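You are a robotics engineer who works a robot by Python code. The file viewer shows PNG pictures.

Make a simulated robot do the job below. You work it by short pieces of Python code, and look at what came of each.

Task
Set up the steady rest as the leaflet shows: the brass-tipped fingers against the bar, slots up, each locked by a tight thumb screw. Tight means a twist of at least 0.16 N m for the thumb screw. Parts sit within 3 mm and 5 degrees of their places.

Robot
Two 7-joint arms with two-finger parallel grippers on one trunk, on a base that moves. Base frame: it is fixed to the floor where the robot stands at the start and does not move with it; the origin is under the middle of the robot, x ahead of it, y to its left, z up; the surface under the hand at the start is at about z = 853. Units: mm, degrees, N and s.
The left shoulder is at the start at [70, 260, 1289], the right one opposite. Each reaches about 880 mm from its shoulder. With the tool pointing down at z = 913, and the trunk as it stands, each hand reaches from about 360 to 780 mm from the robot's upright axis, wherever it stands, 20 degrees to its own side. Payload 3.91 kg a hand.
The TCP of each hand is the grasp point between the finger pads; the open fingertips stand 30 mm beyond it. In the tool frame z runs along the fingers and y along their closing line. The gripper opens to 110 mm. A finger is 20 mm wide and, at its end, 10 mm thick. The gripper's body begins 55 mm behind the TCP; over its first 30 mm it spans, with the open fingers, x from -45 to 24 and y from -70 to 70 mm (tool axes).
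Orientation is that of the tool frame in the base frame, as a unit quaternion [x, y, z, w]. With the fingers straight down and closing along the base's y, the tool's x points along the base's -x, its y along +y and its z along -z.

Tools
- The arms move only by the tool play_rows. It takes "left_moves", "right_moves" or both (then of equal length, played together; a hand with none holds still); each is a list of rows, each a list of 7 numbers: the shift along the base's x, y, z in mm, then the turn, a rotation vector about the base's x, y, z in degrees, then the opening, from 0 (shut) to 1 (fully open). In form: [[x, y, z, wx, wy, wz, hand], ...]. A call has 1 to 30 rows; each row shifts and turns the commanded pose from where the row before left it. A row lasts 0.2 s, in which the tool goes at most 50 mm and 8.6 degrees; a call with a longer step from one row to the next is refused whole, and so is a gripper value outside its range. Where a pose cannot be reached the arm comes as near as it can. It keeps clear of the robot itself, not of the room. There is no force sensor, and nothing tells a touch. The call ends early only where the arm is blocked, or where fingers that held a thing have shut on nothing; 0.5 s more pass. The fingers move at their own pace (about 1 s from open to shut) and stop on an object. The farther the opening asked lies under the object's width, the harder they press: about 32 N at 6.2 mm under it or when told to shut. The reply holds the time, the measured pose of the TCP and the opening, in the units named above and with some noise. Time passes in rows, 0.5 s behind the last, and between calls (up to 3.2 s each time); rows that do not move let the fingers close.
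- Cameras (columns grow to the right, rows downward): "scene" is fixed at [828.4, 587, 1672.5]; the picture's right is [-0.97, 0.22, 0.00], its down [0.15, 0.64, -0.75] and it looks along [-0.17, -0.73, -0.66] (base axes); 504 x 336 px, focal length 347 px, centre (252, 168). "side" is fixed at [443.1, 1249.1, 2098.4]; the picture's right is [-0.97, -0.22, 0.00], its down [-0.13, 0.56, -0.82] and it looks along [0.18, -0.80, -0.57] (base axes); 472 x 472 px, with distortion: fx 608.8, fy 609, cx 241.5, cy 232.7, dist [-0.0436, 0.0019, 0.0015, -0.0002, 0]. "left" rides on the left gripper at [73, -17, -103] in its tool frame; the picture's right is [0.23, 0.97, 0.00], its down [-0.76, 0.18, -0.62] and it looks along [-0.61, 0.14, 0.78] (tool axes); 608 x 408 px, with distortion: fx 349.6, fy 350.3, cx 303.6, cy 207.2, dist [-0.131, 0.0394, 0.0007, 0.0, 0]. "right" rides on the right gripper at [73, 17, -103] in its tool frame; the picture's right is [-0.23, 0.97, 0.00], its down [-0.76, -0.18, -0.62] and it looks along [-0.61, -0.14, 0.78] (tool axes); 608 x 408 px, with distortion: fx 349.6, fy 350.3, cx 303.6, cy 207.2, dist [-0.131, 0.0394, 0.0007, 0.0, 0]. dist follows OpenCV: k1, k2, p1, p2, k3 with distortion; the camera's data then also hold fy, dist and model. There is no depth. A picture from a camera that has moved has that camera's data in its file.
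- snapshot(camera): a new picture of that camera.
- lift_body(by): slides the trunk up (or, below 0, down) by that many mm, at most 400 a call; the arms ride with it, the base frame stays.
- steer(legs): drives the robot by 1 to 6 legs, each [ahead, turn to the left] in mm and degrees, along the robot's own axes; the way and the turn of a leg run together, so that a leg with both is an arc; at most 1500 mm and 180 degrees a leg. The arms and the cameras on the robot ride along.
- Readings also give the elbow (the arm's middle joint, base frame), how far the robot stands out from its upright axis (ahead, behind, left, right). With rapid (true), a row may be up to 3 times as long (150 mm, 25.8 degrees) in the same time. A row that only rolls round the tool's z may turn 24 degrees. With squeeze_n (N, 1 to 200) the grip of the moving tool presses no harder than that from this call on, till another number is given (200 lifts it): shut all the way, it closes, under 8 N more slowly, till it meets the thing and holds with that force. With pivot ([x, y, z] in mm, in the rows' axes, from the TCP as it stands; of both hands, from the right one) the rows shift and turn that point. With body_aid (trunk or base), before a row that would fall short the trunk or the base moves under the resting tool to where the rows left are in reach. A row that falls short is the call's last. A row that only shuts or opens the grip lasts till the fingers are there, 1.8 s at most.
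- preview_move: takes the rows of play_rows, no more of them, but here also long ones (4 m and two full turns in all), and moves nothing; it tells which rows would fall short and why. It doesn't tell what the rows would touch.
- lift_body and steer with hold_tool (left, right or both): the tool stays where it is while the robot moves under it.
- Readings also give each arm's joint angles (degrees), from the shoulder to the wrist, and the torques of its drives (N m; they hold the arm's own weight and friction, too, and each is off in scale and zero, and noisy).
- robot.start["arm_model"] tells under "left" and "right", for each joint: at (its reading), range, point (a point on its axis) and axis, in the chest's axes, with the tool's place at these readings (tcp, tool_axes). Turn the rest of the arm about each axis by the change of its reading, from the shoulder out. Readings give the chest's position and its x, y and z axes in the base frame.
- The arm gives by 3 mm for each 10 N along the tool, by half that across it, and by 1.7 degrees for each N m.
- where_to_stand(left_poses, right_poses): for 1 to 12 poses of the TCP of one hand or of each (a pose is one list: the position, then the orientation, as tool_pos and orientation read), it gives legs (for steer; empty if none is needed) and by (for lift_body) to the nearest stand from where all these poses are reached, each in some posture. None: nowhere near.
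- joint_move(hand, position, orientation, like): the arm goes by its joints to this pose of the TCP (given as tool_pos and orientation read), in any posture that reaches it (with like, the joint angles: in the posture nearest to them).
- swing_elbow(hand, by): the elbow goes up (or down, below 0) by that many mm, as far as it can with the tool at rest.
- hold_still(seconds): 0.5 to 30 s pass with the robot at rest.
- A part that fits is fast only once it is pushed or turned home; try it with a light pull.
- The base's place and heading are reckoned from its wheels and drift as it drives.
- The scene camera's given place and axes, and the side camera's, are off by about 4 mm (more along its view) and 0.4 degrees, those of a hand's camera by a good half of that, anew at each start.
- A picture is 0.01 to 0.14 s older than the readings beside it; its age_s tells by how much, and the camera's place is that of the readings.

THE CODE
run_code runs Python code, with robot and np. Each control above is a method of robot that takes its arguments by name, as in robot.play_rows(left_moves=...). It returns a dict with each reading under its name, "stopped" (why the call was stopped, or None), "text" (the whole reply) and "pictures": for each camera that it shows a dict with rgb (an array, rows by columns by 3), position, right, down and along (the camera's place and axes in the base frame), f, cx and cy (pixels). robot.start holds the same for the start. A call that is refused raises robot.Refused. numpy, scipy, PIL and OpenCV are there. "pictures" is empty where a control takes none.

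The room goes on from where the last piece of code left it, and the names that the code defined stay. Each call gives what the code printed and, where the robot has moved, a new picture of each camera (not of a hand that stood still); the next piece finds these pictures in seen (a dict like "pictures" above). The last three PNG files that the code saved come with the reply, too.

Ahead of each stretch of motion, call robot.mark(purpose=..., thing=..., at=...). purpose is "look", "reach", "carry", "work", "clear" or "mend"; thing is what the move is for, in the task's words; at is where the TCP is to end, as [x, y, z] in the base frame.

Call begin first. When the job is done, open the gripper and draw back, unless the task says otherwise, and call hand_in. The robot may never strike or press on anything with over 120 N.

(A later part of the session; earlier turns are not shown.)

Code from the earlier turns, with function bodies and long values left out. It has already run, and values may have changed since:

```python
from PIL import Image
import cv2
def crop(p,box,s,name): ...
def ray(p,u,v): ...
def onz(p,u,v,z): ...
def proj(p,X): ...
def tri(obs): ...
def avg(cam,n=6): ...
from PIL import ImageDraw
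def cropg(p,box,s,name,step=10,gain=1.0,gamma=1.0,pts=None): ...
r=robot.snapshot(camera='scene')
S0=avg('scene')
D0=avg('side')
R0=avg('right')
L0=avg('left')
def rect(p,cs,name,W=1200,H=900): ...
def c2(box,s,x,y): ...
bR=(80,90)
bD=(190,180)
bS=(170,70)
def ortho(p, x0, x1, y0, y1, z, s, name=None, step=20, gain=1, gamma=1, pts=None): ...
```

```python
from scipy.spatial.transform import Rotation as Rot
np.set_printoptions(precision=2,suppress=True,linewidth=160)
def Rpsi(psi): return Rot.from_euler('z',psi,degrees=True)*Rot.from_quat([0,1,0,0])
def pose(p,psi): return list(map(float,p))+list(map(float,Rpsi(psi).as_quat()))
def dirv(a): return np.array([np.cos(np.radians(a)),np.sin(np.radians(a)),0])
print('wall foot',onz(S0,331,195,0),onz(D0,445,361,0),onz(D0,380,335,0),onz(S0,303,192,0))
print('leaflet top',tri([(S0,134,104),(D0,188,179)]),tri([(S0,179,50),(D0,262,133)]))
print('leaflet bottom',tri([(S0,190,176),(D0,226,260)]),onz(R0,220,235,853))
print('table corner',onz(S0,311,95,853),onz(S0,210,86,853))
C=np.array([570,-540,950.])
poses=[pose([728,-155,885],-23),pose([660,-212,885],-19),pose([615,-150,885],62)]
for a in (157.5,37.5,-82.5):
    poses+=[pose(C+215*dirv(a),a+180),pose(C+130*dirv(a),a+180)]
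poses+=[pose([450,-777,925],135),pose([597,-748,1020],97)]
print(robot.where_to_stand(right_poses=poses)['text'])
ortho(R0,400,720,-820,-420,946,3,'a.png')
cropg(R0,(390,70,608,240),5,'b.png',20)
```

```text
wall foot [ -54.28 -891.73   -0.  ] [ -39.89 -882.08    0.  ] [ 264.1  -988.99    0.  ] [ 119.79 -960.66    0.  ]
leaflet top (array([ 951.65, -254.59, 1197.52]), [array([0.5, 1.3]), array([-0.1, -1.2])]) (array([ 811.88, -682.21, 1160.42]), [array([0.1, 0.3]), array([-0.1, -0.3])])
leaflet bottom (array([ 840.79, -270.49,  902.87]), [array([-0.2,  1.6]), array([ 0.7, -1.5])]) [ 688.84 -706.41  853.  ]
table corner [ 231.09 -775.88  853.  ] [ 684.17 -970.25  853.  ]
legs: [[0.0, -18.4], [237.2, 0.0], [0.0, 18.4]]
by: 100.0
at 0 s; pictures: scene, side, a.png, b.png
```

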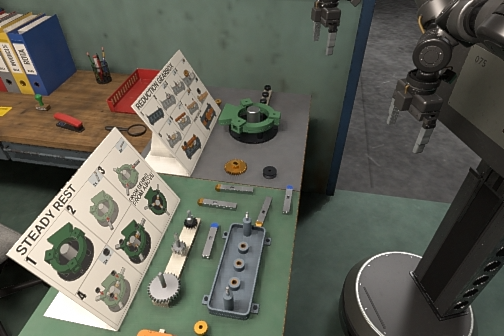

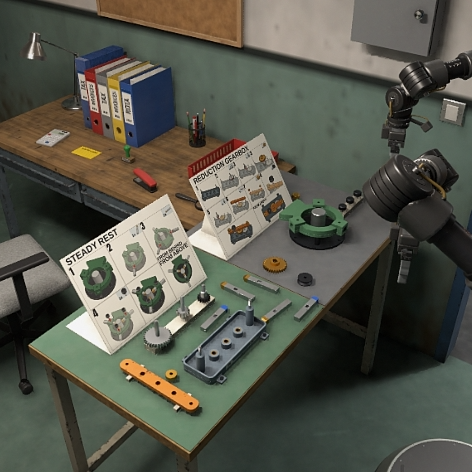

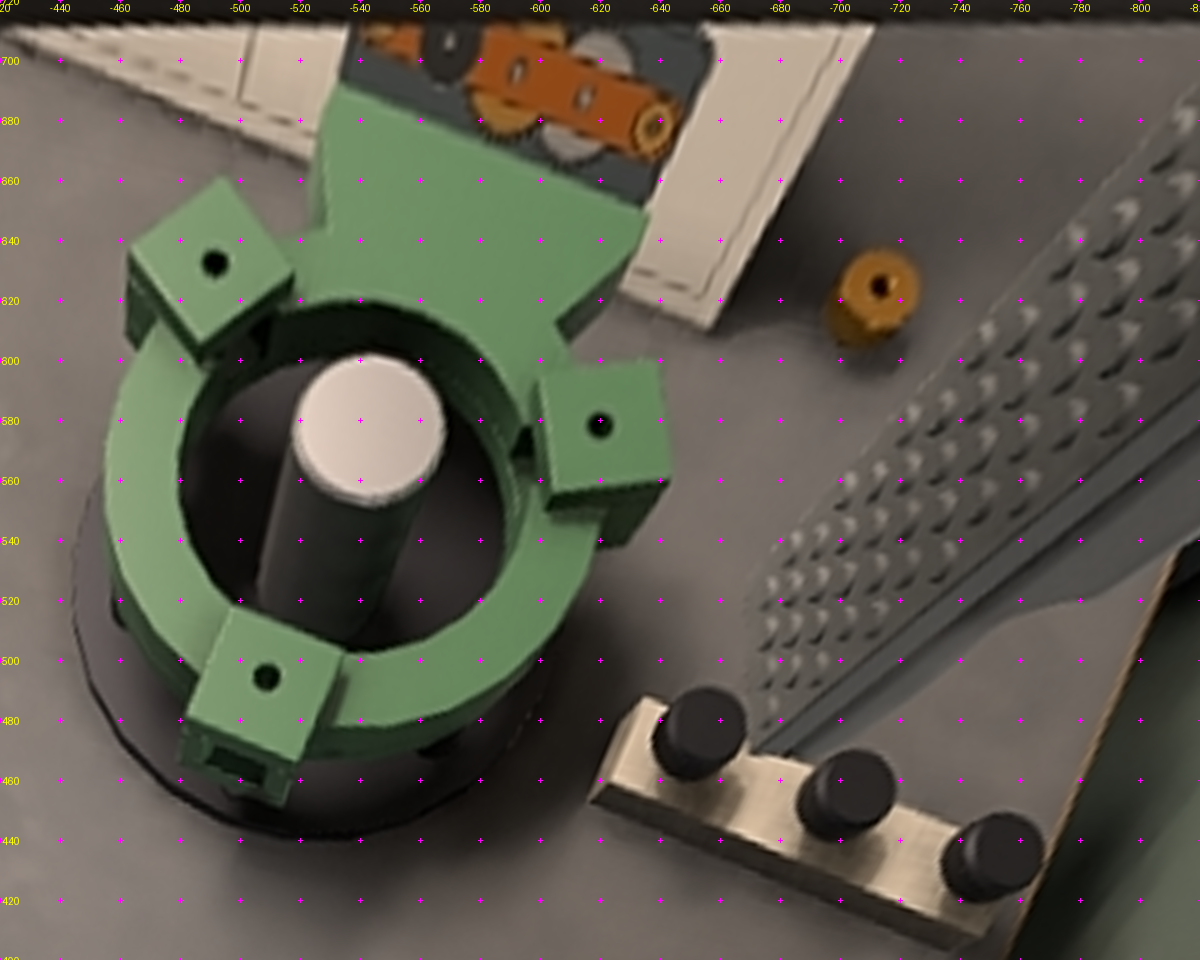

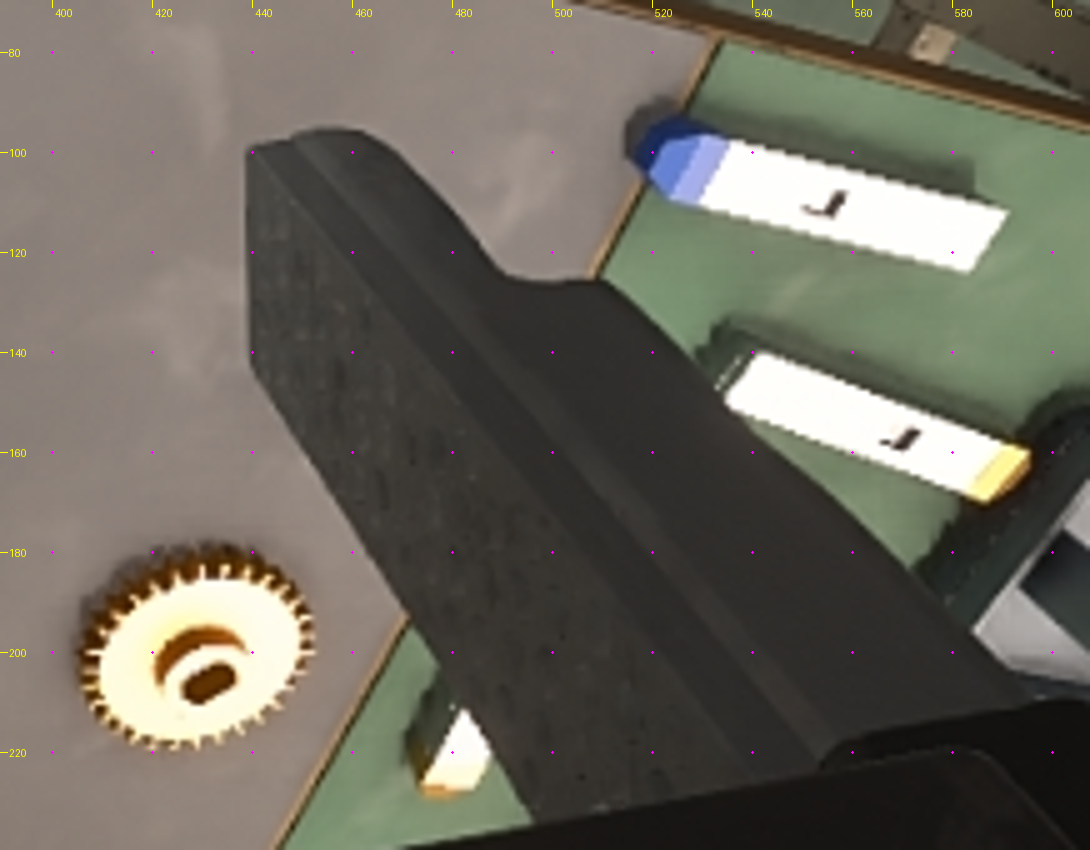

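```python
from scipy.optimize import least_squares
AM=robot.start['arm_model']
def rodr(a,t):
    K=np.array([[0,-a[2],a[1]],[a[2],0,-a[0]],[-a[1],a[0],0]]); return np.eye(3)+np.sin(t)*K+(1-np.cos(t))*K@K
def fk(q,h='right',allp=False):
    m=AM[h]; R=np.eye(3);t=np.zeros(3);pts=[];axs=[]
    for i in range(7):
        a=np.array(m['axis'][i]);a=a/np.linalg.norm(a);p=np.array(m['point'][i])
        pts.append(R@p+t);axs.append(R@a)
        Ri=rodr(a,np.radians(q[i]-m['at'][i])); t=t+R@(p-Ri@p); R=R@Ri
    P_=R@np.array(m['tcp'])+t; Rt=R@np.array(m['tool_axes']).T
    return (P_,Rt,np.array(pts),np.array(axs)) if allp else (P_,Rt)
def ik(p,R,h='right',q0=None,n=8,seed=0):
    rg=np.array(AM[h]['range']);mid=rg.mean(1);half=(rg[:,1]-rg[:,0])/2; rs=np.random.RandomState(seed);out=[]
    def f(q):
        a,b=fk(q,h); return np.r_[a-p,200*Rot.from_matrix(b@R.T).as_rotvec(),1.0*((q-mid)/half)**4]
    for k in range(n):
        s=np.clip(q0,rg[:,0]+.1,rg[:,1]-.1) if (q0 is not None and k==0) else mid+half*rs.uniform(-.8,.8,7)
        r=least_squares(f,s,bounds=(rg[:,0],rg[:,1]),max_nfev=60); out.append((r.cost,np.linalg.norm(r.fun[:6]),r.x))
    out.sort(key=lambda t:t[0]); return out
P_,Rt,pts,axs=fk(np.zeros(7),allp=True); print(P_,Rt,pts,axs,sep='\n')
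for q4 in (2,20,40,60,90,120,144):
    pts=fk([0,0,0,q4,0,0,0],allp=True)[2]; print(q4,np.linalg.norm(pts[5]-pts[1]))
```

```text
[  69.87 -260.11 -877.98]
[[-1. -0.  0.]
 [-0.  1. -0.]
 [-0. -0. -1.]]
[[  69.8  -187.5     0.1 ]
 [  69.8  -259.9     0.1 ]
 [  69.83 -260.02 -113.38]
 [ 100.88 -260.05 -378.32]
 [  69.98 -260.12 -610.45]
 [  69.96 -260.08 -687.98]
 [  69.91 -260.14 -742.98]]
[[ 0. -1.  0.]
 [-1. -0. -0.]
 [ 0. -0. -1.]
 [ 0. -1.  0.]
 [-1. -0. -0.]
 [ 0. -1.  0.]
 [ 0. -0. -1.]]
2 689.0599531944084
20 688.4957551463191
40 668.200186646803
60 627.8320421618664
90 532.6034332969269
120 402.1583520444799
144 279.3484366630712
at 0 s; pictures: none, as the robot has not moved
```

```python
import time
T={'gC':([728,-155,885],-23),'gB':([660,-212,885],-19),'gA':([615,-150,885],62)}
for n,a in (('F',157.5),('L',37.5),('R',-82.5)):
    T[n+'pre']=(C+215*dirv(a),a+180);T[n+'in']=(C+130*dirv(a),a+180)
def chk(x,y,hd,zc,T=T,flip=0):
    Rb=Rot.from_euler('z',hd,degrees=True).as_matrix()
    for n,(p,psi) in T.items():
        pc=Rb.T@(np.array(p)-[x,y,zc]); o=ik(pc,Rb.T@Rpsi(psi+flip).as_matrix(),q0=[40,20,0,70,0,-90,0],n=4)
        print(n,np.round(o[0][1],1),np.round(o[0][2]))
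t=time.time()
for st in [(170,-70,-22.5,1330),(170,-70,0,1330),(170,-70,-22.5,1400)]:
    print(st);chk(*st)
print(time.time()-t)
```

```text
(170, -70, -22.5, 1330)
gC 20.9 [ 52. -23. -34.  32. -59. -73.  98.]
gB 0.0 [  29.  -18.  -38.   70.   21. -104.   17.]
gA 0.0 [  77.  -18. -112.   67.  -69.   -5.   92.]
Fpre 1.9 [101. -23. 143. 135.  46. -24. 172.]
Fin 24.9 [106. -16. 147. 123.  41. -13. 172.]
Lpre 0.0 [  86.   -8. -126.   34.  -65.   26. -101.]
Lin 0.0 [  89.   11. -117.   65.  -64.   10.  -94.]
Rpre 0.0 [ 59.  23.  11.  27. -58. -88. -87.]
Rin 0.0 [  88.   33. -116.   61.  -65.   11.    1.]
(170, -70, 0, 1330)
gC 0.0 [  30.   -8.  -26.   76.   23. -107.   27.]
gB 0.0 [  18.   -1.  -23.   97.   15. -114.   27.]
gA 0.0 [  81.    8. -116.   96.  -64.  -12.  115.]
Fpre 17.4 [  98.   72. -147.  144.  -52.  -34.  170.]
Fin 0.0 [  81.   76. -112.  136.  -69.  -23.  169.]
Lpre 12.5 [  29.    4.    8.   88.    0. -115.  133.]
Lin 0.0 [  90.   49. -115.   95.  -65.   -2.  -81.]
Rpre 0.0 [  84.   71. -109.   63.  -67.    9.  -13.]
Rin 0.0 [  85.   74. -108.   86.  -67.   -0.    5.]
(170, -70, -22.5, 1400)
gC 25.0 [ 45. -23. -36.  30. -34. -70.  74.]
gB 0.0 [ 37. -16. -29.  47. -55. -84.  84.]
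gA 0.0 [ 21. -19. -38.  67. -10. -95. -33.]
Fpre 8.7 [  -9.   -1.    4.  127.    0. -115.   -5.]
Fin 7.2 [   4.    0.    3.  113.    0. -115.   -4.]
Lpre 0.0 [ 47. -13. -12.  42.  16. -90. 121.]
Lin 0.0 [  78.    9. -110.   52.  -66.    3. -104.]
Rpre 0.0 [  54.   20.    8.   26.  -32.  -80. -110.]
Rin 0.0 [  78.   30. -110.   49.  -63.    8.   -7.]
4.4776787757873535
at 0 s; pictures: none, as the robot has not moved
```

```python
T2={'gC':([728,-155,885],157),'gB':([660,-212,885],161),'gA':([615,-150,885],62),'gAf':([615,-150,885],242)}
for n,a,ps in (('F',157.5,157.5),('L',37.5,37.5),('R',-82.5,97.5)):
    T2[n+'pre']=(C+215*dirv(a),ps);T2[n+'in']=(C+130*dirv(a),ps); T2[n+'s']=(C+80*dirv(a)+[0,0,50],120)
T2['s1']=([497,-672,925],100);T2['s3']=([450,-777,925],100)
for st in [(150,0,0,1290),(150,0,0,1340)]:
    print(st);chk(*st,T=T2)
p0=np.array(robot.start['right_tool_pos'])
def prev(wps,off,p0=p0,psi0=0):
    rows=[];p=p0.copy();ps=psi0
    for w,s in wps:
        w=np.array(w,float)-off; rows.append([*map(float,w-p),0,0,float(s-ps),0.5]);p=w;ps=s
    r=robot.preview_move(right_moves=rows); return r
r=prev([([650,-300,1080],80),([728,-155,1000],157),T2['gC'],([728,-155,980],157),([450,-300,980],157),T2['Fpre'],T2['Fin']],np.array([150,0,0]))
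print(r.keys());print(r['text'])
```

```text
(150, 0, 0, 1290)
gC 0.0 [  86.   13. -116.   74.  -64.    4.   -5.]
gB 0.0 [  87.   26. -116.   95.  -63.   -5.   -2.]
gA 0.0 [  87.   19. -117.  103.  -63.   -9.  111.]
gAf 0.0 [  88.   19. -117.  103.  -63.   -8.  -69.]
Fpre 0.0 [-31. 110. -16. 143. -43. -23. -22.]
Fin 0.0 [  86.   86. -104.  128.  -76.  -11.  -26.]
Fs 0.0 [-33. 116.   2. 123. -50.   2.  12.]
Lpre 0.0 [  95.   39. -119.   73.  -67.   11.   87.]
Lin 0.0 [  96.   53. -118.   87.  -67.    5.   87.]
Ls 0.0 [ 108.   60. -124.   96.  -71.    7.    5.]
Rpre 0.0 [ 47.  49.  43.  30. -68. -98. -91.]
Rin 0.0 [  94.   71. -116.   69.  -70.    9.   -9.]
Rs 0.0 [-46. 121.   5.  91. -45.  21.  -6.]
s1 0.0 [ 77.  85. -97.  84. -70.   1. -11.]
s3 0.0 [ 73.  85. -96.  60. -69.  11. -34.]
(150, 0, 0, 1340)
gC 0.0 [  79.   12. -112.   66.  -63.   -0.  -11.]
gB 0.0 [  79.   25. -113.   89.  -62.   -9.   -8.]
gA 0.0 [  79.   19. -115.   96.  -63.  -13.  105.]
gAf 0.0 [  80.   19. -115.   97.  -63.  -13.  -75.]
Fpre 0.0 [ 42.  88. -79. 137. -64. -27. -25.]
Fin 0.0 [ 69.  83. -97. 123. -67. -17. -31.]
Fs 0.0 [-45. 116.   4. 119. -43.  -3.  10.]
Lpre 0.0 [  87.   38. -114.   67.  -65.    8.   84.]
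Lin 0.0 [  87.   52. -113.   82.  -65.    1.   84.]
Ls 0.0 [  97.   60. -118.   93.  -68.    2.    2.]
Rpre 0.0 [ 43.  49.  36.  27. -57. -87. -98.]
Rin 0.0 [  82.   69. -108.   64.  -66.    8.  -10.]
Rs 0.0 [  96.   73. -115.   82.  -71.    4.  -20.]
s1 0.0 [ 63.  82. -91.  80. -62.   1. -12.]
s3 0.0 [ 59.  82. -92.  56. -60.  14. -32.]
dict_keys(['stopped', 'text', 'right hand would fall short', 'pictures'])
right hand would fall short: row 2, 3, 4, 5, 6 (row 2: joint 1, 2 at its end (1 is at the shoulder); short by 141.0 mm and 58.0 degrees; another posture of the arm reaches the last pose; with body_aid the robot looks for a place from which the rows are in reach)
at 0 s; pictures: scene, side
```

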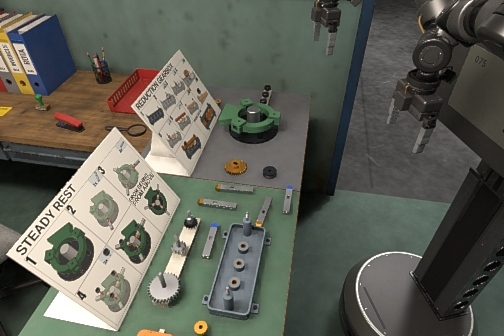

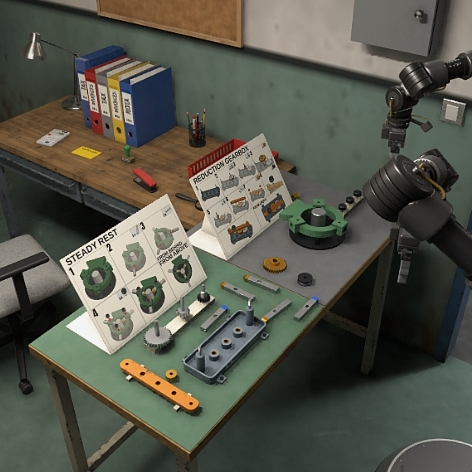

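```python
def ikb(p,R,q0=[80,50,-110,80,-65,0,0]):
    lo=np.array([0,-23,-147,25,-84,-115,-172.]);hi=np.array([170,88,0,144,0,115,172.])
    def f(q):
        a,b=fk(q); m=np.minimum(q-lo,hi-q); return np.r_[a-p,200*Rot.from_matrix(b@R.T).as_rotvec(),2*np.exp(-m/8)]
    r=least_squares(f,np.array(q0,float),max_nfev=80); q=r.x
    return q,np.min(np.minimum(q-lo,hi-q)),np.linalg.norm(r.fun[:6])
keys=['gC','gA','Fpre','Fin','Rpre','s3','Fs']
T2['s3up']=([450,-777,1010],100);keys.append('s3up')
for d,hd in [(120,0),(150,0),(150,-10),(180,-10),(180,-16),(210,-16)]:
  for zc in (1290,1350,1410):
    a=np.radians(hd); x,y=(d*np.sin(a)/a,d*(1-np.cos(a))/a) if hd else (d,0)
    Rb=Rot.from_euler('z',hd,degrees=True).as_matrix()
    print(d,hd,zc,[(n,round(ikb(Rb.T@(np.array(T2[n][0])-[x,y,zc]),Rb.T@Rpsi(T2[n][1]).as_matrix())[1])) for n in keys])
```

```text
120 0 1290 [('gC', 24), ('gA', 25), ('Fpre', 1), ('Fin', 8), ('Rpre', 0), ('s3', 8), ('Fs', 10), ('s3up', 5)]
120 0 1350 [('gC', 26), ('gA', 26), ('Fpre', 6), ('Fin', 11), ('Rpre', -2), ('s3', 13), ('Fs', 13), ('s3up', 7)]
120 0 1410 [('gC', 16), ('gA', 28), ('Fpre', 11), ('Fin', 15), ('Rpre', -7), ('s3', 18), ('Fs', 16), ('s3up', 11)]
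150 0 1290 [('gC', 25), ('gA', 25), ('Fpre', -3), ('Fin', 4), ('Rpre', 11), ('s3', 3), ('Fs', 7), ('s3up', 0)]
150 0 1350 [('gC', 26), ('gA', 26), ('Fpre', 1), ('Fin', 7), ('Rpre', 7), ('s3', 8), ('Fs', 9), ('s3up', 2)]
150 0 1410 [('gC', 28), ('gA', 28), ('Fpre', 7), ('Fin', 12), ('Rpre', 1), ('s3', 14), ('Fs', 12), ('s3up', 6)]
150 -10 1290 [('gC', 17), ('gA', 25), ('Fpre', 4), ('Fin', 18), ('Rpre', 3), ('s3', 19), ('Fs', 16), ('s3up', 10)]
150 -10 1350 [('gC', 14), ('gA', 25), ('Fpre', 11), ('Fin', 23), ('Rpre', -1), ('s3', 22), ('Fs', 20), ('s3up', 18)]
150 -10 1410 [('gC', 5), ('gA', 25), ('Fpre', 20), ('Fin', 27), ('Rpre', -7), ('s3', 21), ('Fs', 25), ('s3up', 21)]
180 -10 1290 [('gC', 20), ('gA', 25), ('Fpre', -1), ('Fin', 15), ('Rpre', 15), ('s3', 14), ('Fs', 15), ('s3up', 8)]
180 -10 1350 [('gC', 19), ('gA', 25), ('Fpre', 7), ('Fin', 22), ('Rpre', 10), ('s3', 17), ('Fs', 19), ('s3up', 13)]
180 -10 1410 [('gC', 14), ('gA', 26), ('Fpre', 16), ('Fin', 24), ('Rpre', 3), ('s3', 23), ('Fs', 24), ('s3up', 16)]
180 -16 1290 [('gC', 10), ('gA', 19), ('Fpre', 2), ('Fin', 19), ('Rpre', 9), ('s3', 21), ('Fs', 18), ('s3up', 12)]
180 -16 1350 [('gC', 6), ('gA', 19), ('Fpre', 10), ('Fin', 23), ('Rpre', 4), ('s3', 27), ('Fs', 21), ('s3up', 18)]
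180 -16 1410 [('gC', 0), ('gA', 18), ('Fpre', 19), ('Fin', 27), ('Rpre', -5), ('s3', 25), ('Fs', 24), ('s3up', 25)]
210 -16 1290 [('gC', 13), ('gA', 19), ('Fpre', -2), ('Fin', 13), ('Rpre', 19), ('s3', 19), ('Fs', 17), ('s3up', 11)]
210 -16 1350 [('gC', 12), ('gA', 19), ('Fpre', 6), ('Fin', 20), ('Rpre', 16), ('s3', 22), ('Fs', 20), ('s3up', 18)]
210 -16 1410 [('gC', 7), ('gA', 19), ('Fpre', 15), ('Fin', 27), ('Rpre', 7), ('s3', 26), ('Fs', 24), ('s3up', 20)]
at 0 s; pictures: none, as the robot has not moved
```

```python
robot.mark(purpose='reach',thing='steady rest and brass-tipped fingers',at=[461,-539,1310])
r=robot.steer(legs=[[190,-10]]); print(r['text'])
Ra=avg('right')
r=robot.lift_body(by=80); print(r['text'])
Rb_=avg('right'); last=r
```

```text
clock: 2.2
left_tool_pos: [499.3, -85.6, 1184.4]
left_orientation: [0.088, 0.996, -0.001, 0.001]
left_opening: 109.9
left_joint angles: [125.8, -1.8, -90.9, 123.7, -66.6, 27.9, -138.8]
left_joint torques: [17.77, 3.69, 7.48, -3.21, -0.03, -0.01, 0.04]
left_elbow: [596.7, 129.4, 1509.2]
right_tool_pos: [459.9, -541.8, 1229.7]
right_orientation: [0.088, 0.996, 0.001, 0.001]
right_opening: 109.8
right_joint angles: [-6.5, 128.1, 15.8, 123.0, -72.5, 34.8, 136.2]
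right_joint torques: [10.04, 15.49, 3.24, -4.48, 0.12, -0.26, -0.07]
right_elbow: [220.1, -582.3, 1522.6]
trunk travel left (down, up): [-799.0, 141.0]
robot x, y, heading: [188.9, -16.3, -10.2]
stands out: [459.0, 284.0, 323.0, 637.0]
chest position: [189.4, -16.7, 1288.8]
chest axes: [[0.9843, -0.1765, 0.0006], [0.1765, 0.9843, 0.0001], [-0.0006, 0.0, 1.0]]
clock: 3.7
left_tool_pos: [500.1, -85.7, 1262.5]
left_orientation: [0.088, 0.996, 0.0, 0.0]
left_opening: 109.9
left_joint angles: [125.5, -1.9, -90.9, 123.9, -66.7, 27.7, -138.7]
left_joint torques: [18.58, 3.47, 7.84, -3.39, -0.07, 0.12, -0.01]
left_elbow: [598.8, 128.7, 1585.8]
right_tool_pos: [461.7, -542.6, 1309.1]
right_orientation: [0.088, 0.996, 0.001, 0.0]
right_opening: 109.8
right_joint angles: [-6.5, 128.0, 15.7, 123.1, -72.4, 34.6, 136.2]
right_joint torques: [10.37, 15.72, 3.3, -4.61, 0.01, -0.09, -0.12]
right_elbow: [215.4, -583.8, 1602.0]
trunk travel left (down, up): [-879.0, 61.0]
robot x, y, heading: [188.8, -16.3, -10.2]
stands out: [461.0, 284.0, 323.0, 638.0]
chest position: [191.3, -16.6, 1369.9]
chest axes: [[0.9843, -0.1765, -0.0006], [0.1765, 0.9843, 0.0004], [0.0005, -0.0005, 1.0]]
at 4 s; pictures: scene, right, left, side
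```

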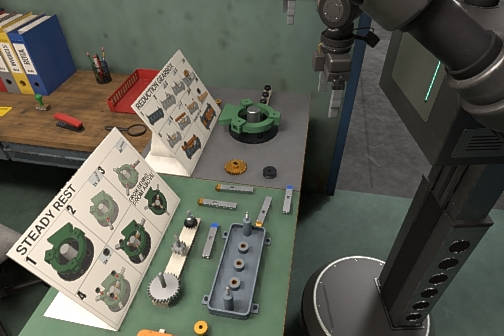

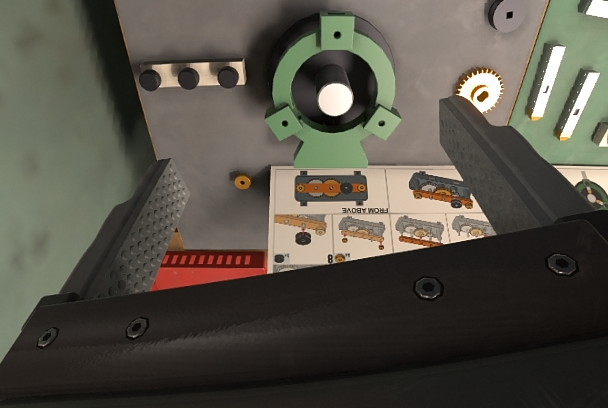

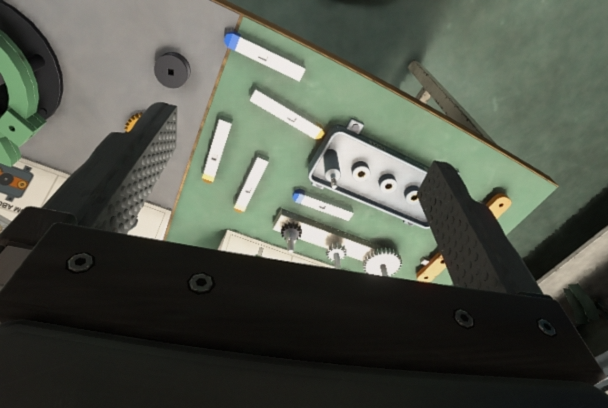

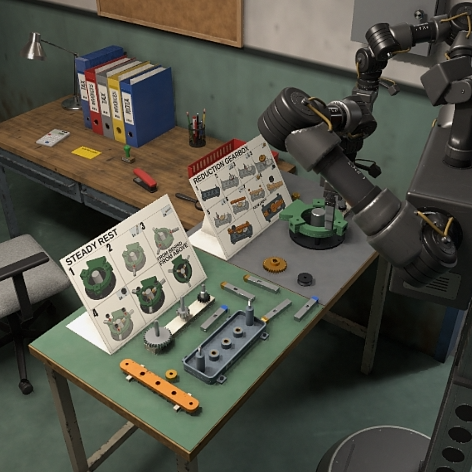

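```python
Lb=avg('left')
ps=[robot.snapshot(camera='right')['pictures']['right'] for i in range(6)]
print(np.array([np.r_[p['position'],p['along']*1000] for p in ps]))
ortho(Lb,520,860,-300,0,867,3,'a.png')
ortho(Rb_,520,860,-300,0,867,3,'b.png')
cropg(Ra,(90,0,440,200),4,'c.png',20)
```

```text
[[ 392.3 -513.4 1413.1  570.8 -246.2 -783.3]
 [ 392.3 -513.4 1413.1  570.8 -246.2 -783.3]
 [ 392.3 -513.4 1413.1  570.8 -246.2 -783.3]
 [ 392.3 -513.4 1413.1  570.8 -246.2 -783.3]
 [ 392.3 -513.4 1413.1  570.8 -246.2 -783.3]
 [ 392.3 -513.4 1413.1  570.8 -246.2 -783.3]]
at 4 s; pictures: a.png, b.png, c.png
```

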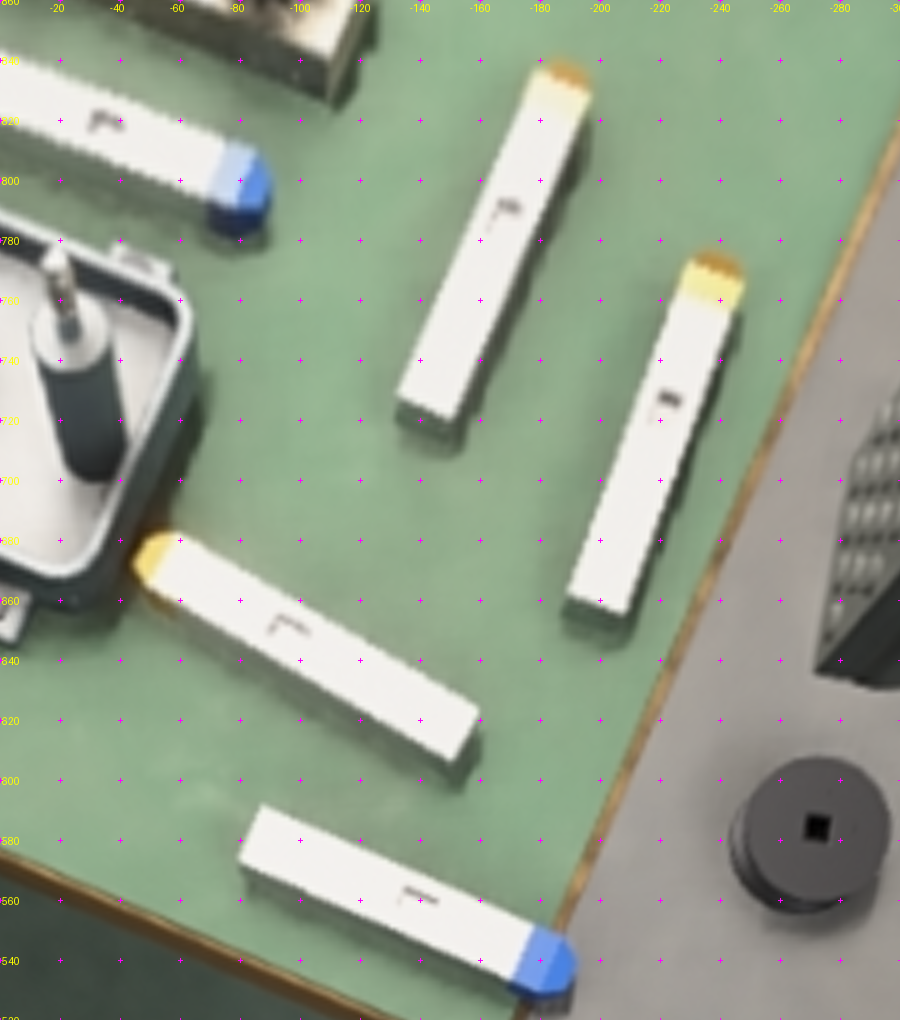

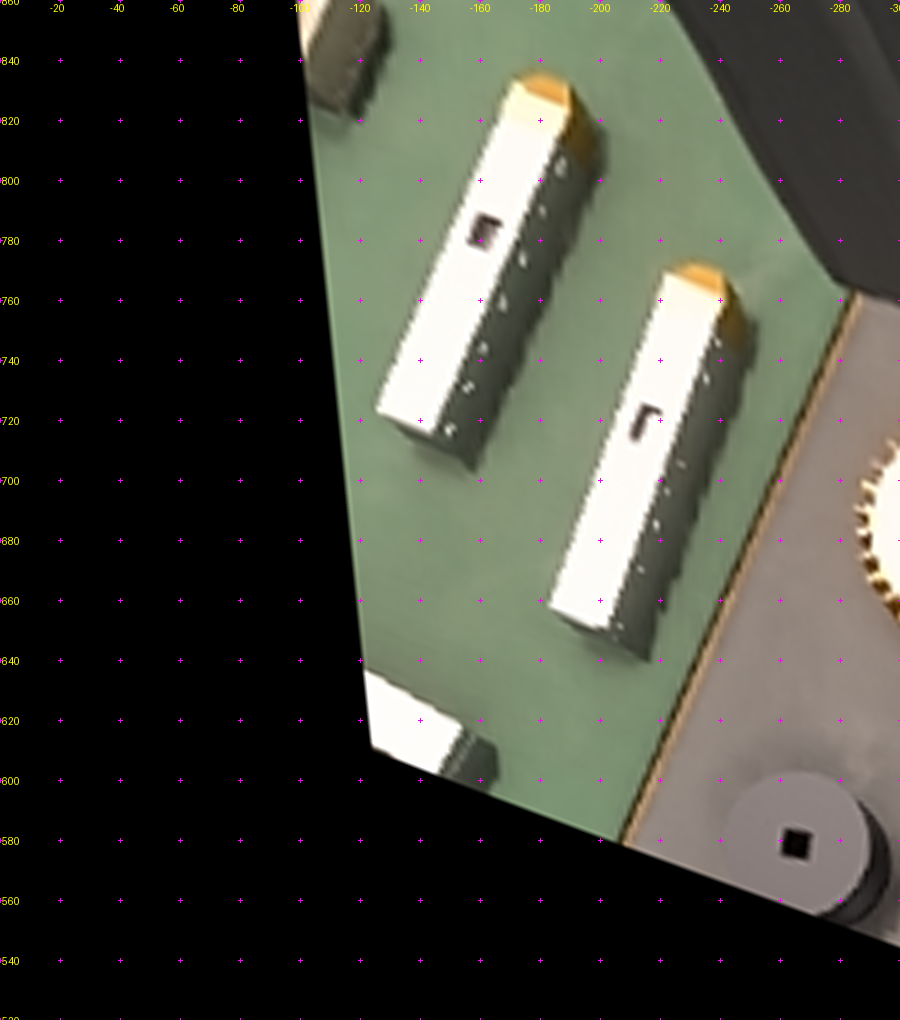

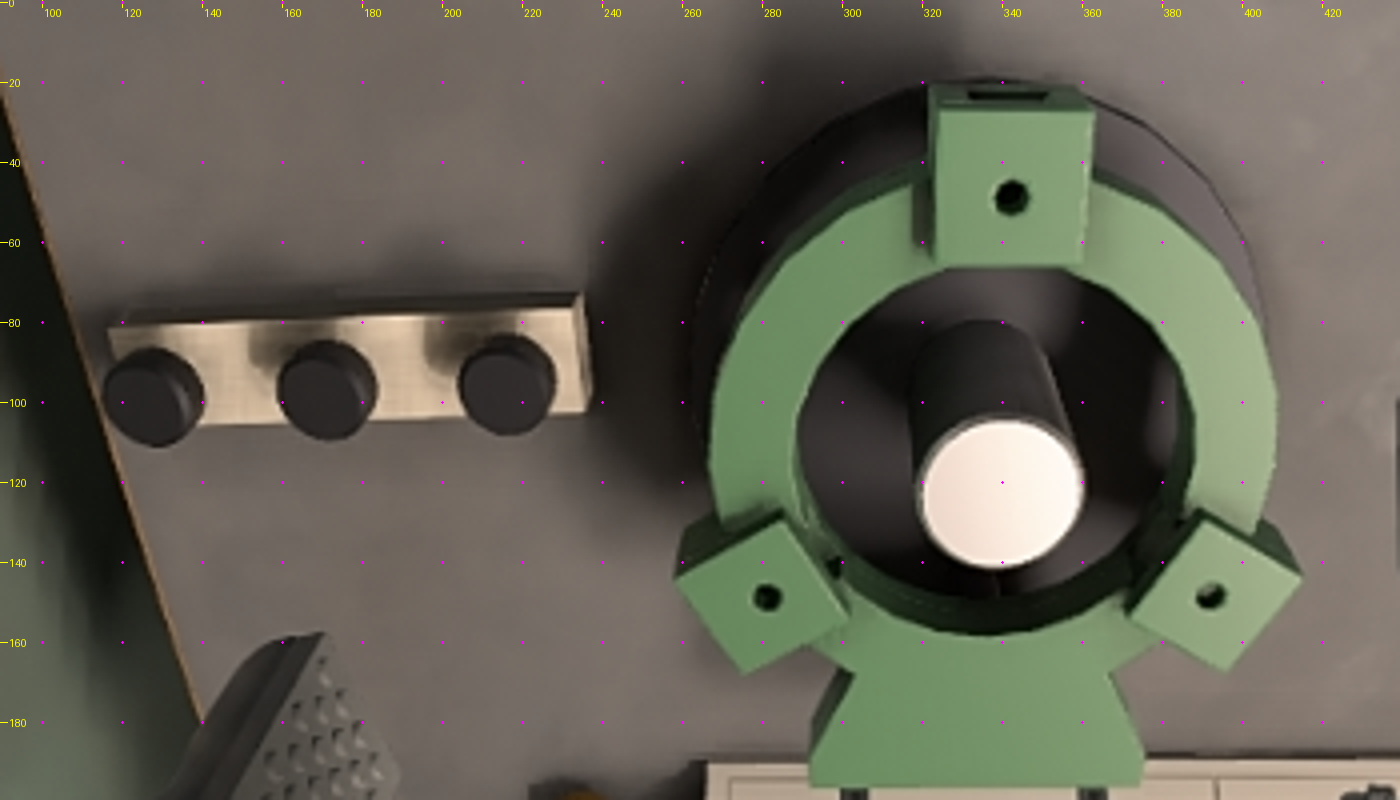

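```python
def chest(r): return np.array(r['chest position']),np.array(r['chest axes']).T
cp,cR=chest(last)
def ikw(p,psi,q0=[80,50,-110,80,-65,0,0]): return ikb(cR.T@(np.array(p)-cp),cR.T@Rpsi(psi).as_matrix(),q0)
W1=[655,-290,1030];ps1=75
q1,m,e=ikw(W1,ps1);print(q1,m,e)
q0=np.array(last['right_joint angles'])
for s in np.linspace(0,1,11):
    P_,Rt,pts,_=fk(q0+(q1-q0)*s,allp=True); print(cp+cR@P_,(cR@Rt)[:,2],cp+cR@pts[3])
# nominal camera in tool frame
camp=np.array([73,17,-103.]); 
def camtool(p,r,h='right'):
    Rt=Rot.from_quat(r[h+'_orientation']).as_matrix()
    return Rt.T@(p['position']-r[h+'_tool_pos']),Rt.T@np.stack([p['right'],p['down'],p['along']],1)
print(camtool(Rb_,last),camtool(R0,robot.start))
print(last['right_orientation'],last['right_tool_pos'])
```

```text
[  99.46   21.91 -122.56  102.9   -59.9     2.35   83.92] 24.096878107431486 0.00031409565793860737
[ 461.88 -541.23 1310.7 ] [ 0.  0. -1.] [ 218.46 -583.23 1604.5 ]
[ 443.11 -572.41 1269.25] [ 0.09  0.14 -0.99] [ 173.15 -618.28 1546.62]
[ 439.93 -576.89 1213.33] [ 0.16  0.28 -0.95] [ 153.06 -643.76 1477.3 ]
[ 455.09 -554.55 1154.57] [ 0.19  0.41 -0.89] [ 160.86 -658.89 1406.45]
[ 484.4  -509.24 1103.54] [ 0.18  0.52 -0.83] [ 195.08 -663.08 1344.15]
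[ 519.33 -448.61 1066.11] [ 0.13  0.6  -0.79] [ 250.49 -655.99 1298.99]
[ 551.45 -383.34 1042.29] [ 0.05  0.62 -0.79] [ 319.08 -637.57 1276.76]
[ 576.67 -325.53 1028.05] [-0.04  0.57 -0.82] [ 391.45 -608.17 1279.74]
[ 597.32 -286.48 1019.54] [-0.1   0.45 -0.89] [ 458.34 -568.52 1306.62]
[ 620.77 -273.99 1017.56] [-0.09  0.25 -0.96] [ 511.89 -519.75 1353.05]
[ 655.01 -290.   1029.99] [ 0.  0. -1.] [ 546.51 -463.3  1412.49]
(array([  73.46,   16.79, -103.95]), array([[-0.23, -0.76, -0.61],
       [ 0.97, -0.18, -0.14],
       [ 0.  , -0.62,  0.78]])) (array([  70.9,   16.7, -102.9]), array([[-0.23, -0.76, -0.61],
       [ 0.97, -0.18, -0.14],
       [-0.  , -0.62,  0.78]]))
[0.088, 0.996, 0.001, 0.0] [461.7, -542.6, 1309.1]
at 4 s; pictures: none, as the robot has not moved
```

```python
robot.mark(purpose='reach',thing='first brass-tipped finger',at=[732,-146,885])
r=robot.joint_move(hand='right',position=W1,orientation=list(Rpsi(ps1).as_quat()),like=list(map(float,q1))); print(r['text']); last=r
V={'0':(R0,robot.start),'a':(Ra,None),'b':(Rb_,None)}
V['w1']=(avg('right'),r)
print(camtool(*V['w1']))
```

```text
Traceback (most recent call last):
  File "code13", line 3, in <module>
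    r=robot.joint_move(hand='right',position=W1,orientation=list(Rpsi(ps1).as_quat()),like=list(map(float,q1))); print(r['text']); last=r
Refused: it found no way there; nothing moved
at 4 s; pictures: scene, side
```

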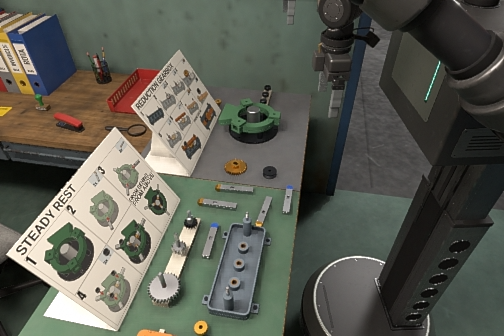

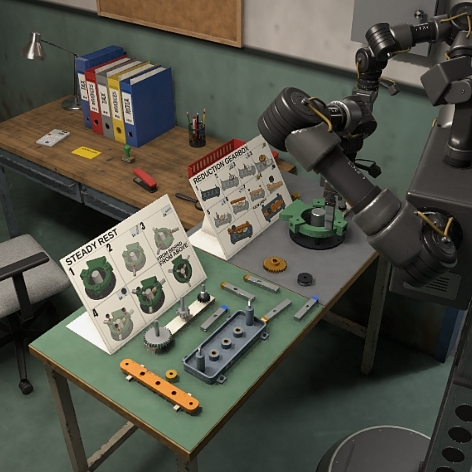

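```python
def psi_of(r):
    Rt=Rot.from_quat(r['right_orientation']).as_matrix(); return np.degrees(np.arctan2(-Rt[1,0],-Rt[0,0]))
p0=np.array(last['right_tool_pos']);ps0=psi_of(last);print(ps0)
Z=np.zeros(3)
for path in ([(W1,75),([732,-146,940],156),([732,-146,885],156)],
             [([500,-500,1080],30),(W1,75),([732,-146,940],156),([732,-146,885],156)],
             [([470,-500,1040],30),([640,-330,1000],75),([732,-146,940],156),([732,-146,885],156)],
             [([560,-420,1040],40),([680,-260,980],100),([732,-146,940],156),([732,-146,885],156)]):
    print(prev(path,Z,p0,ps0)['text'])
```

```text
-10.098322886631925
right hand would fall short: row 1, 2, 3 (row 1: joint 1, 2 at its end (1 is at the shoulder); short by 108.0 mm and 21.0 degrees; another posture of the arm reaches the last pose; with body_aid the robot looks for a place from which the rows are in reach)
right hand would fall short: row 2, 3, 4 (row 2: joint 1, 2 at its end (1 is at the shoulder); short by 120.0 mm and 20.0 degrees; another posture of the arm reaches the last pose; with body_aid the robot looks for a place from which the rows are in reach)
right hand would fall short: row 2, 3, 4 (row 2: joint 1, 2 at its end (1 is at the shoulder); short by 117.0 mm and 21.0 degrees; another posture of the arm reaches the last pose; with body_aid the robot looks for a place from which the rows are in reach)
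right hand would fall short: row 2, 3, 4 (row 2: joint 1, 2 at its end (1 is at the shoulder); short by 185.0 mm and 52.0 degrees; another posture of the arm reaches the last pose; with body_aid the robot looks for a place from which the rows are in reach)
at 4 s; pictures: scene, side
```

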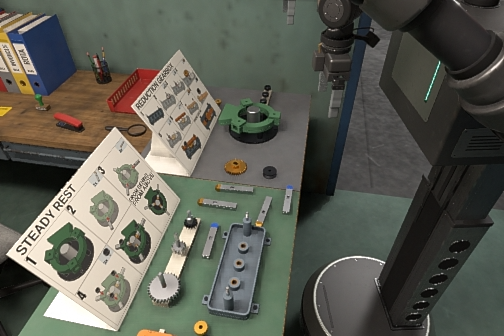

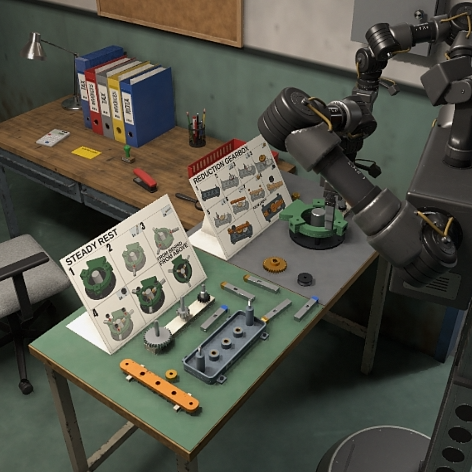

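```python
robot.mark(purpose='reach',thing='first brass-tipped finger',at=[732,-146,885])
V={'0':(R0,robot.start),'a':(Ra,None),'b':(Rb_,last)}
for W1,ps1 in (([640,-340,1040],65),([610,-390,1060],60),([570,-440,1090],45)):
    q1,m,e=ikw(W1,ps1);print(q1,m,e)
    try:
        r=robot.joint_move(hand='right',position=W1,orientation=list(map(float,Rpsi(ps1).as_quat())),like=list(map(float,q1))); print(r['text']); last=r
        V['w1']=(avg('right'),r); print(camtool(*V['w1'])); break
    except robot.Refused as ex: print(ex)
```

```text
[ 101.22   29.59 -123.27  106.37  -60.85    1.87   89.24] 23.150399389381043 0.00038705032656106807
it found no way there; nothing moved
[ 105.07   38.53 -124.63  112.37  -62.5     1.68   90.5 ] 21.499063597871675 0.0005551740778132311
clock: 8.0
left_tool_pos: [499.2, -86.2, 1262.3]
left_orientation: [0.088, 0.996, -0.001, 0.001]
left_opening: 109.9
left_joint angles: [125.7, -1.8, -90.8, 123.8, -66.8, 27.9, -138.8]
left_joint torques: [17.9, 3.16, 7.08, -3.15, -0.03, 0.03, -0.02]
left_elbow: [600.1, 131.0, 1587.5]
right_tool_pos: [609.4, -390.9, 1061.3]
right_orientation: [-0.499, 0.867, 0.002, 0.0]
right_opening: 109.8
right_joint angles: [105.4, 38.5, -125.0, 112.3, -62.1, 2.0, 90.5]
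right_joint torques: [22.19, -0.81, 4.23, -0.81, 0.04, -0.21, 0.03]
right_elbow: [476.1, -552.6, 1433.8]
trunk travel left (down, up): [-879.0, 61.0]
robot x, y, heading: [188.8, -16.3, -10.2]
stands out: [549.0, 284.0, 323.0, 555.0]
chest position: [190.3, -17.5, 1368.4]
chest axes: [[0.9843, -0.1766, -0.0002], [0.1766, 0.9843, 0.0], [0.0002, -0.0001, 1.0]]
(array([  71.94,   16.03, -101.59]), array([[-0.23, -0.76, -0.61],
       [ 0.97, -0.17, -0.14],
       [ 0.  , -0.62,  0.78]]))
at 8 s; pictures: scene, right, side
```

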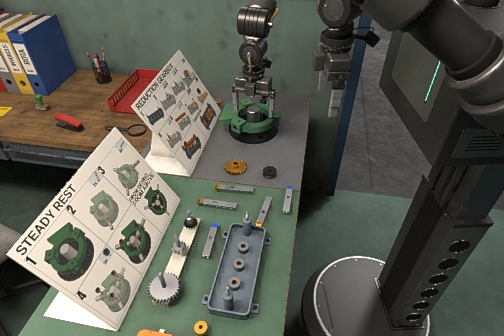

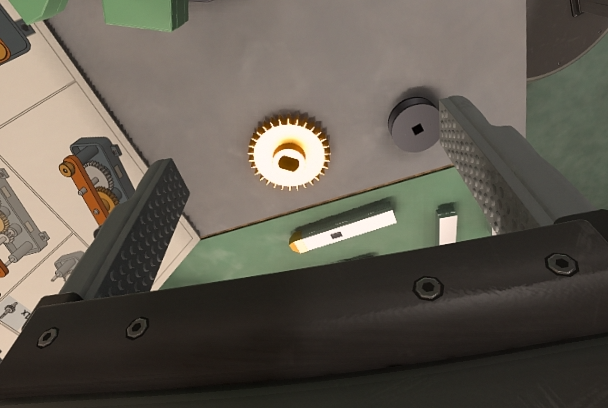

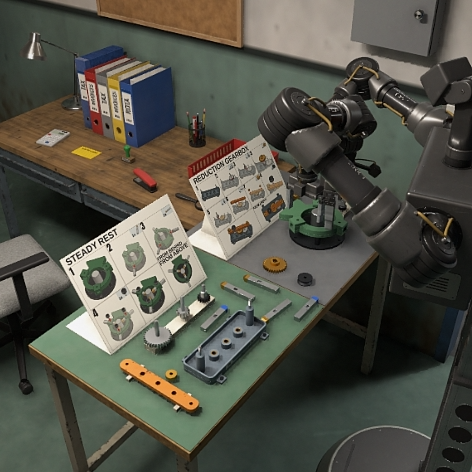

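```python
p0=np.array(last['right_tool_pos']);ps0=psi_of(last)
C=np.array([571,-536,952.])
gC=np.array([732,-146,885.]);gB=np.array([668,-202,885.]);gA=np.array([620,-146,885.]);up=np.array([0,0,1.])
for path in ([(gC+60*up,156),(gC,156),(gC+70*up,156),([430,-380,960],157),(C+215*dirv(157.5),157.5),(C+135*dirv(157.5),157.5),(C+135*dirv(157.5)+60*up,157.5)],
             [(gB+60*up,161),(gB,161),(gB+70*up,161),(C+215*dirv(37.5)+40*up,37.5),(C+215*dirv(37.5),37.5),(C+135*dirv(37.5),37.5)],
             [(gA+60*up,62),(gA,62),(gA+70*up,62),([610,-400,1030],80),(C+215*dirv(-82.5)+70*up,97.5),(C+215*dirv(-82.5),97.5),(C+135*dirv(-82.5),97.5)]):
    print(prev(path,Z,p0,ps0)['text'])
cropg(V['w1'][0],(280,180,470,270),7,'a.png',10)
cropg(V['w1'][0],(0,0,220,110),5,'b.png',10)
```

```text
every row is in reach
every row is in reach
every row is in reach
at 8 s; pictures: scene, side, a.png, b.png
```

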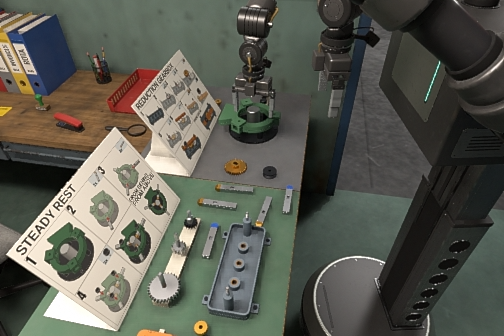

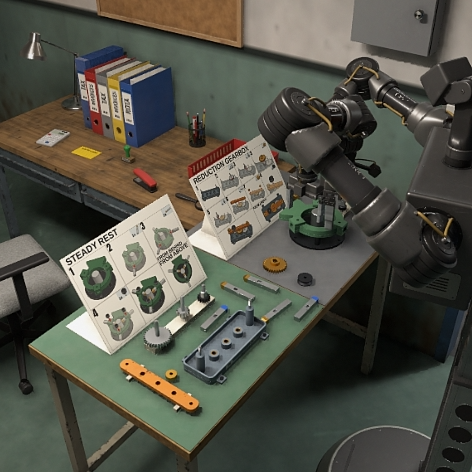

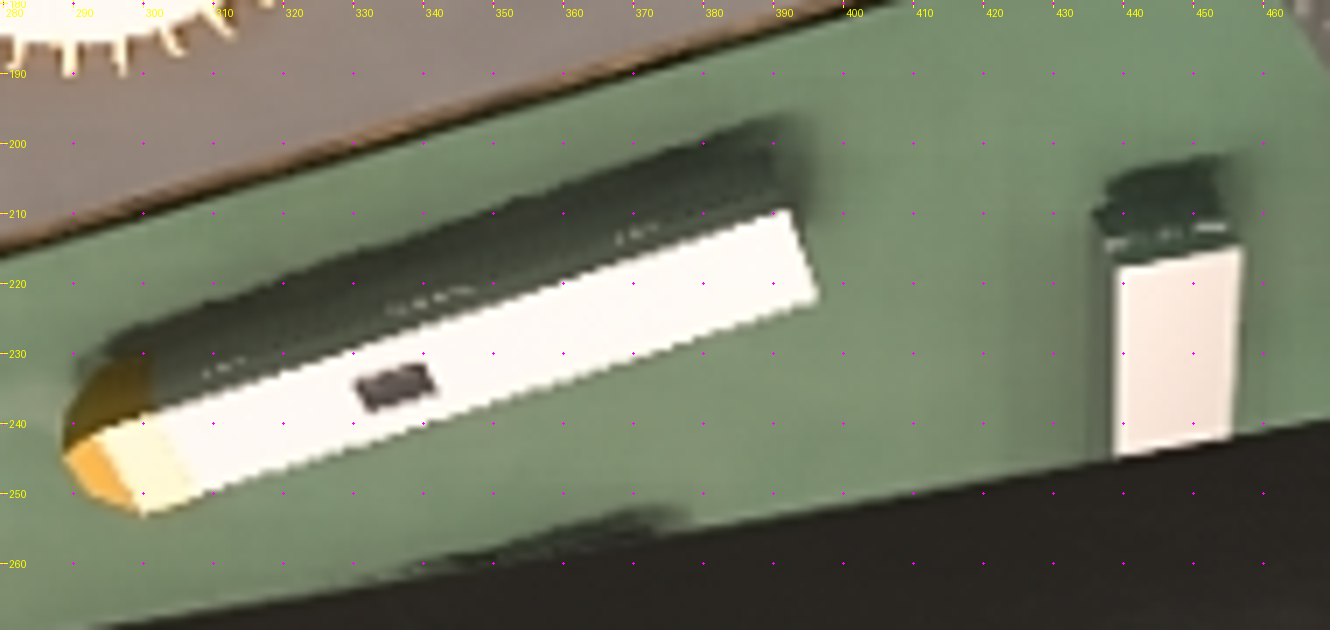

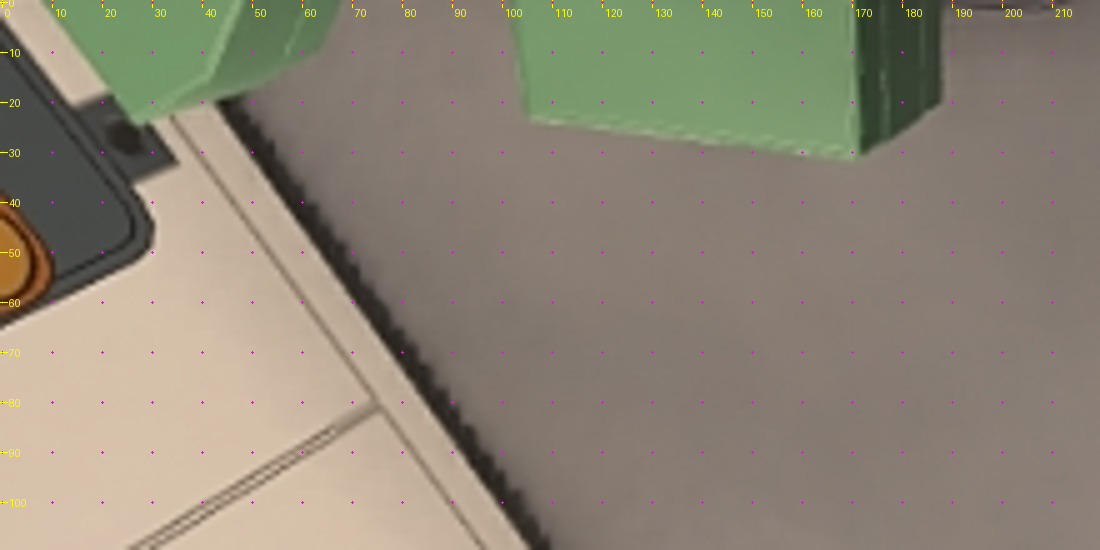

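```python
cur={'p':np.array(W1,float),'psi':float(ps1),'g':1.0}
LOG=[]
def show(r):
    Rt=Rot.from_quat(r['right_orientation']).as_matrix()
    print('t',r['clock'],'stop',r['stopped'],'pos',r['right_tool_pos'],'err',np.array(r['right_tool_pos'])-cur['p'],'psi %.2f (%.2f)'%(psi_of(r),cur['psi']),'tilt',np.degrees(Rt[:2,2]),'open',r['right_opening'])
    print('   q',r['right_joint angles'],'tau',r['right_joint torques'])
def mkrows(wps,v=40,w=8,ease=True):
    # wps: list of (pos,psi,grip); even rows along each leg
    rows=[];p=cur['p'].copy();ps=cur['psi'];g=cur['g']
    for wp in wps:
        q,s,gg=wp[:3]; vv=wp[3] if len(wp)>3 else v
        q=np.array(q,float); n=max(1,int(np.ceil(max(np.linalg.norm(q-p)/vv,abs(s-ps)/w)-1e-9)))
        for i in range(n): rows.append([*map(float,(q-p)/n),0.,0.,float((s-ps)/n),float(gg)])
        p=q;ps=s;g=gg
    return rows
def play(rows,quiet=False,**kw):
    global last
    for i in range(0,len(rows),30):
        ch=rows[i:i+30]; r=robot.play_rows(right_moves=ch,**kw); last=r
        a=np.array(ch); cur['p']=cur['p']+a[:,:3].sum(0); cur['psi']+=a[:,5].sum(); cur['g']=a[-1,6]
        LOG.append((dict(cur),r))
        if r['stopped']: print(r['text']); break
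    if not quiet: show(r)
    return r
def go(wps,v=40,w=8,**kw): return play(mkrows(wps,v,w),**kw)
def keep(n): V[n]=(avg('right',4),last,dict(cur)); return V[n][0]
V['w1']=(*V['w1'][:2],dict(cur))
r=go([([722,-165,975],148,0.45),([731,-144,945],156.3,0.45,20)])
print(r['pictures'].keys())
p=keep('hC'); print(camtool(p,r))
```

```text
t 11.1 stop None pos [730.6, -141.9, 946.8] err [-0.4  2.1  1.8] psi 156.46 (156.30) tilt [-0.14 -0.09] open 49.8
   q [88.3, -5.7, -127.1, 67.8, -54.7, 11.5, 0.9] tau [26.52, 1.56, 2.62, -2.06, 0.21, -0.31, 0.0]
dict_keys([])
(array([  74.42,   16.95, -103.68]), array([[-0.22, -0.76, -0.61],
       [ 0.97, -0.17, -0.14],
       [ 0.  , -0.62,  0.78]]))
at 11 s; pictures: scene, right, side
```

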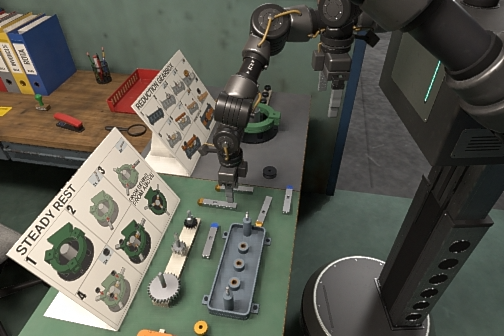

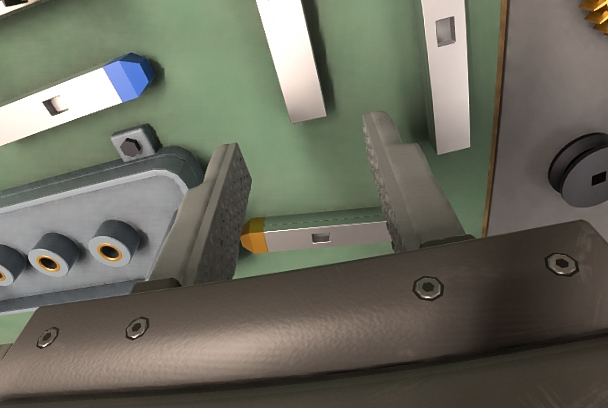

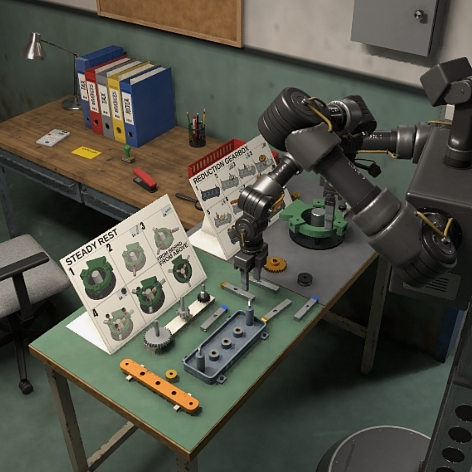

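```python
p=V['hC'][0]
cropg(p,(200,0,490,190),5,'a.png',10)
cropg(p,(225,195,405,270),7,'b.png',10,gamma=0.8)
cropg(p,(540,120,608,220),8,'c.png',10,gamma=0.8)
```

```text
at 11 s; pictures: a.png, b.png, c.png
```

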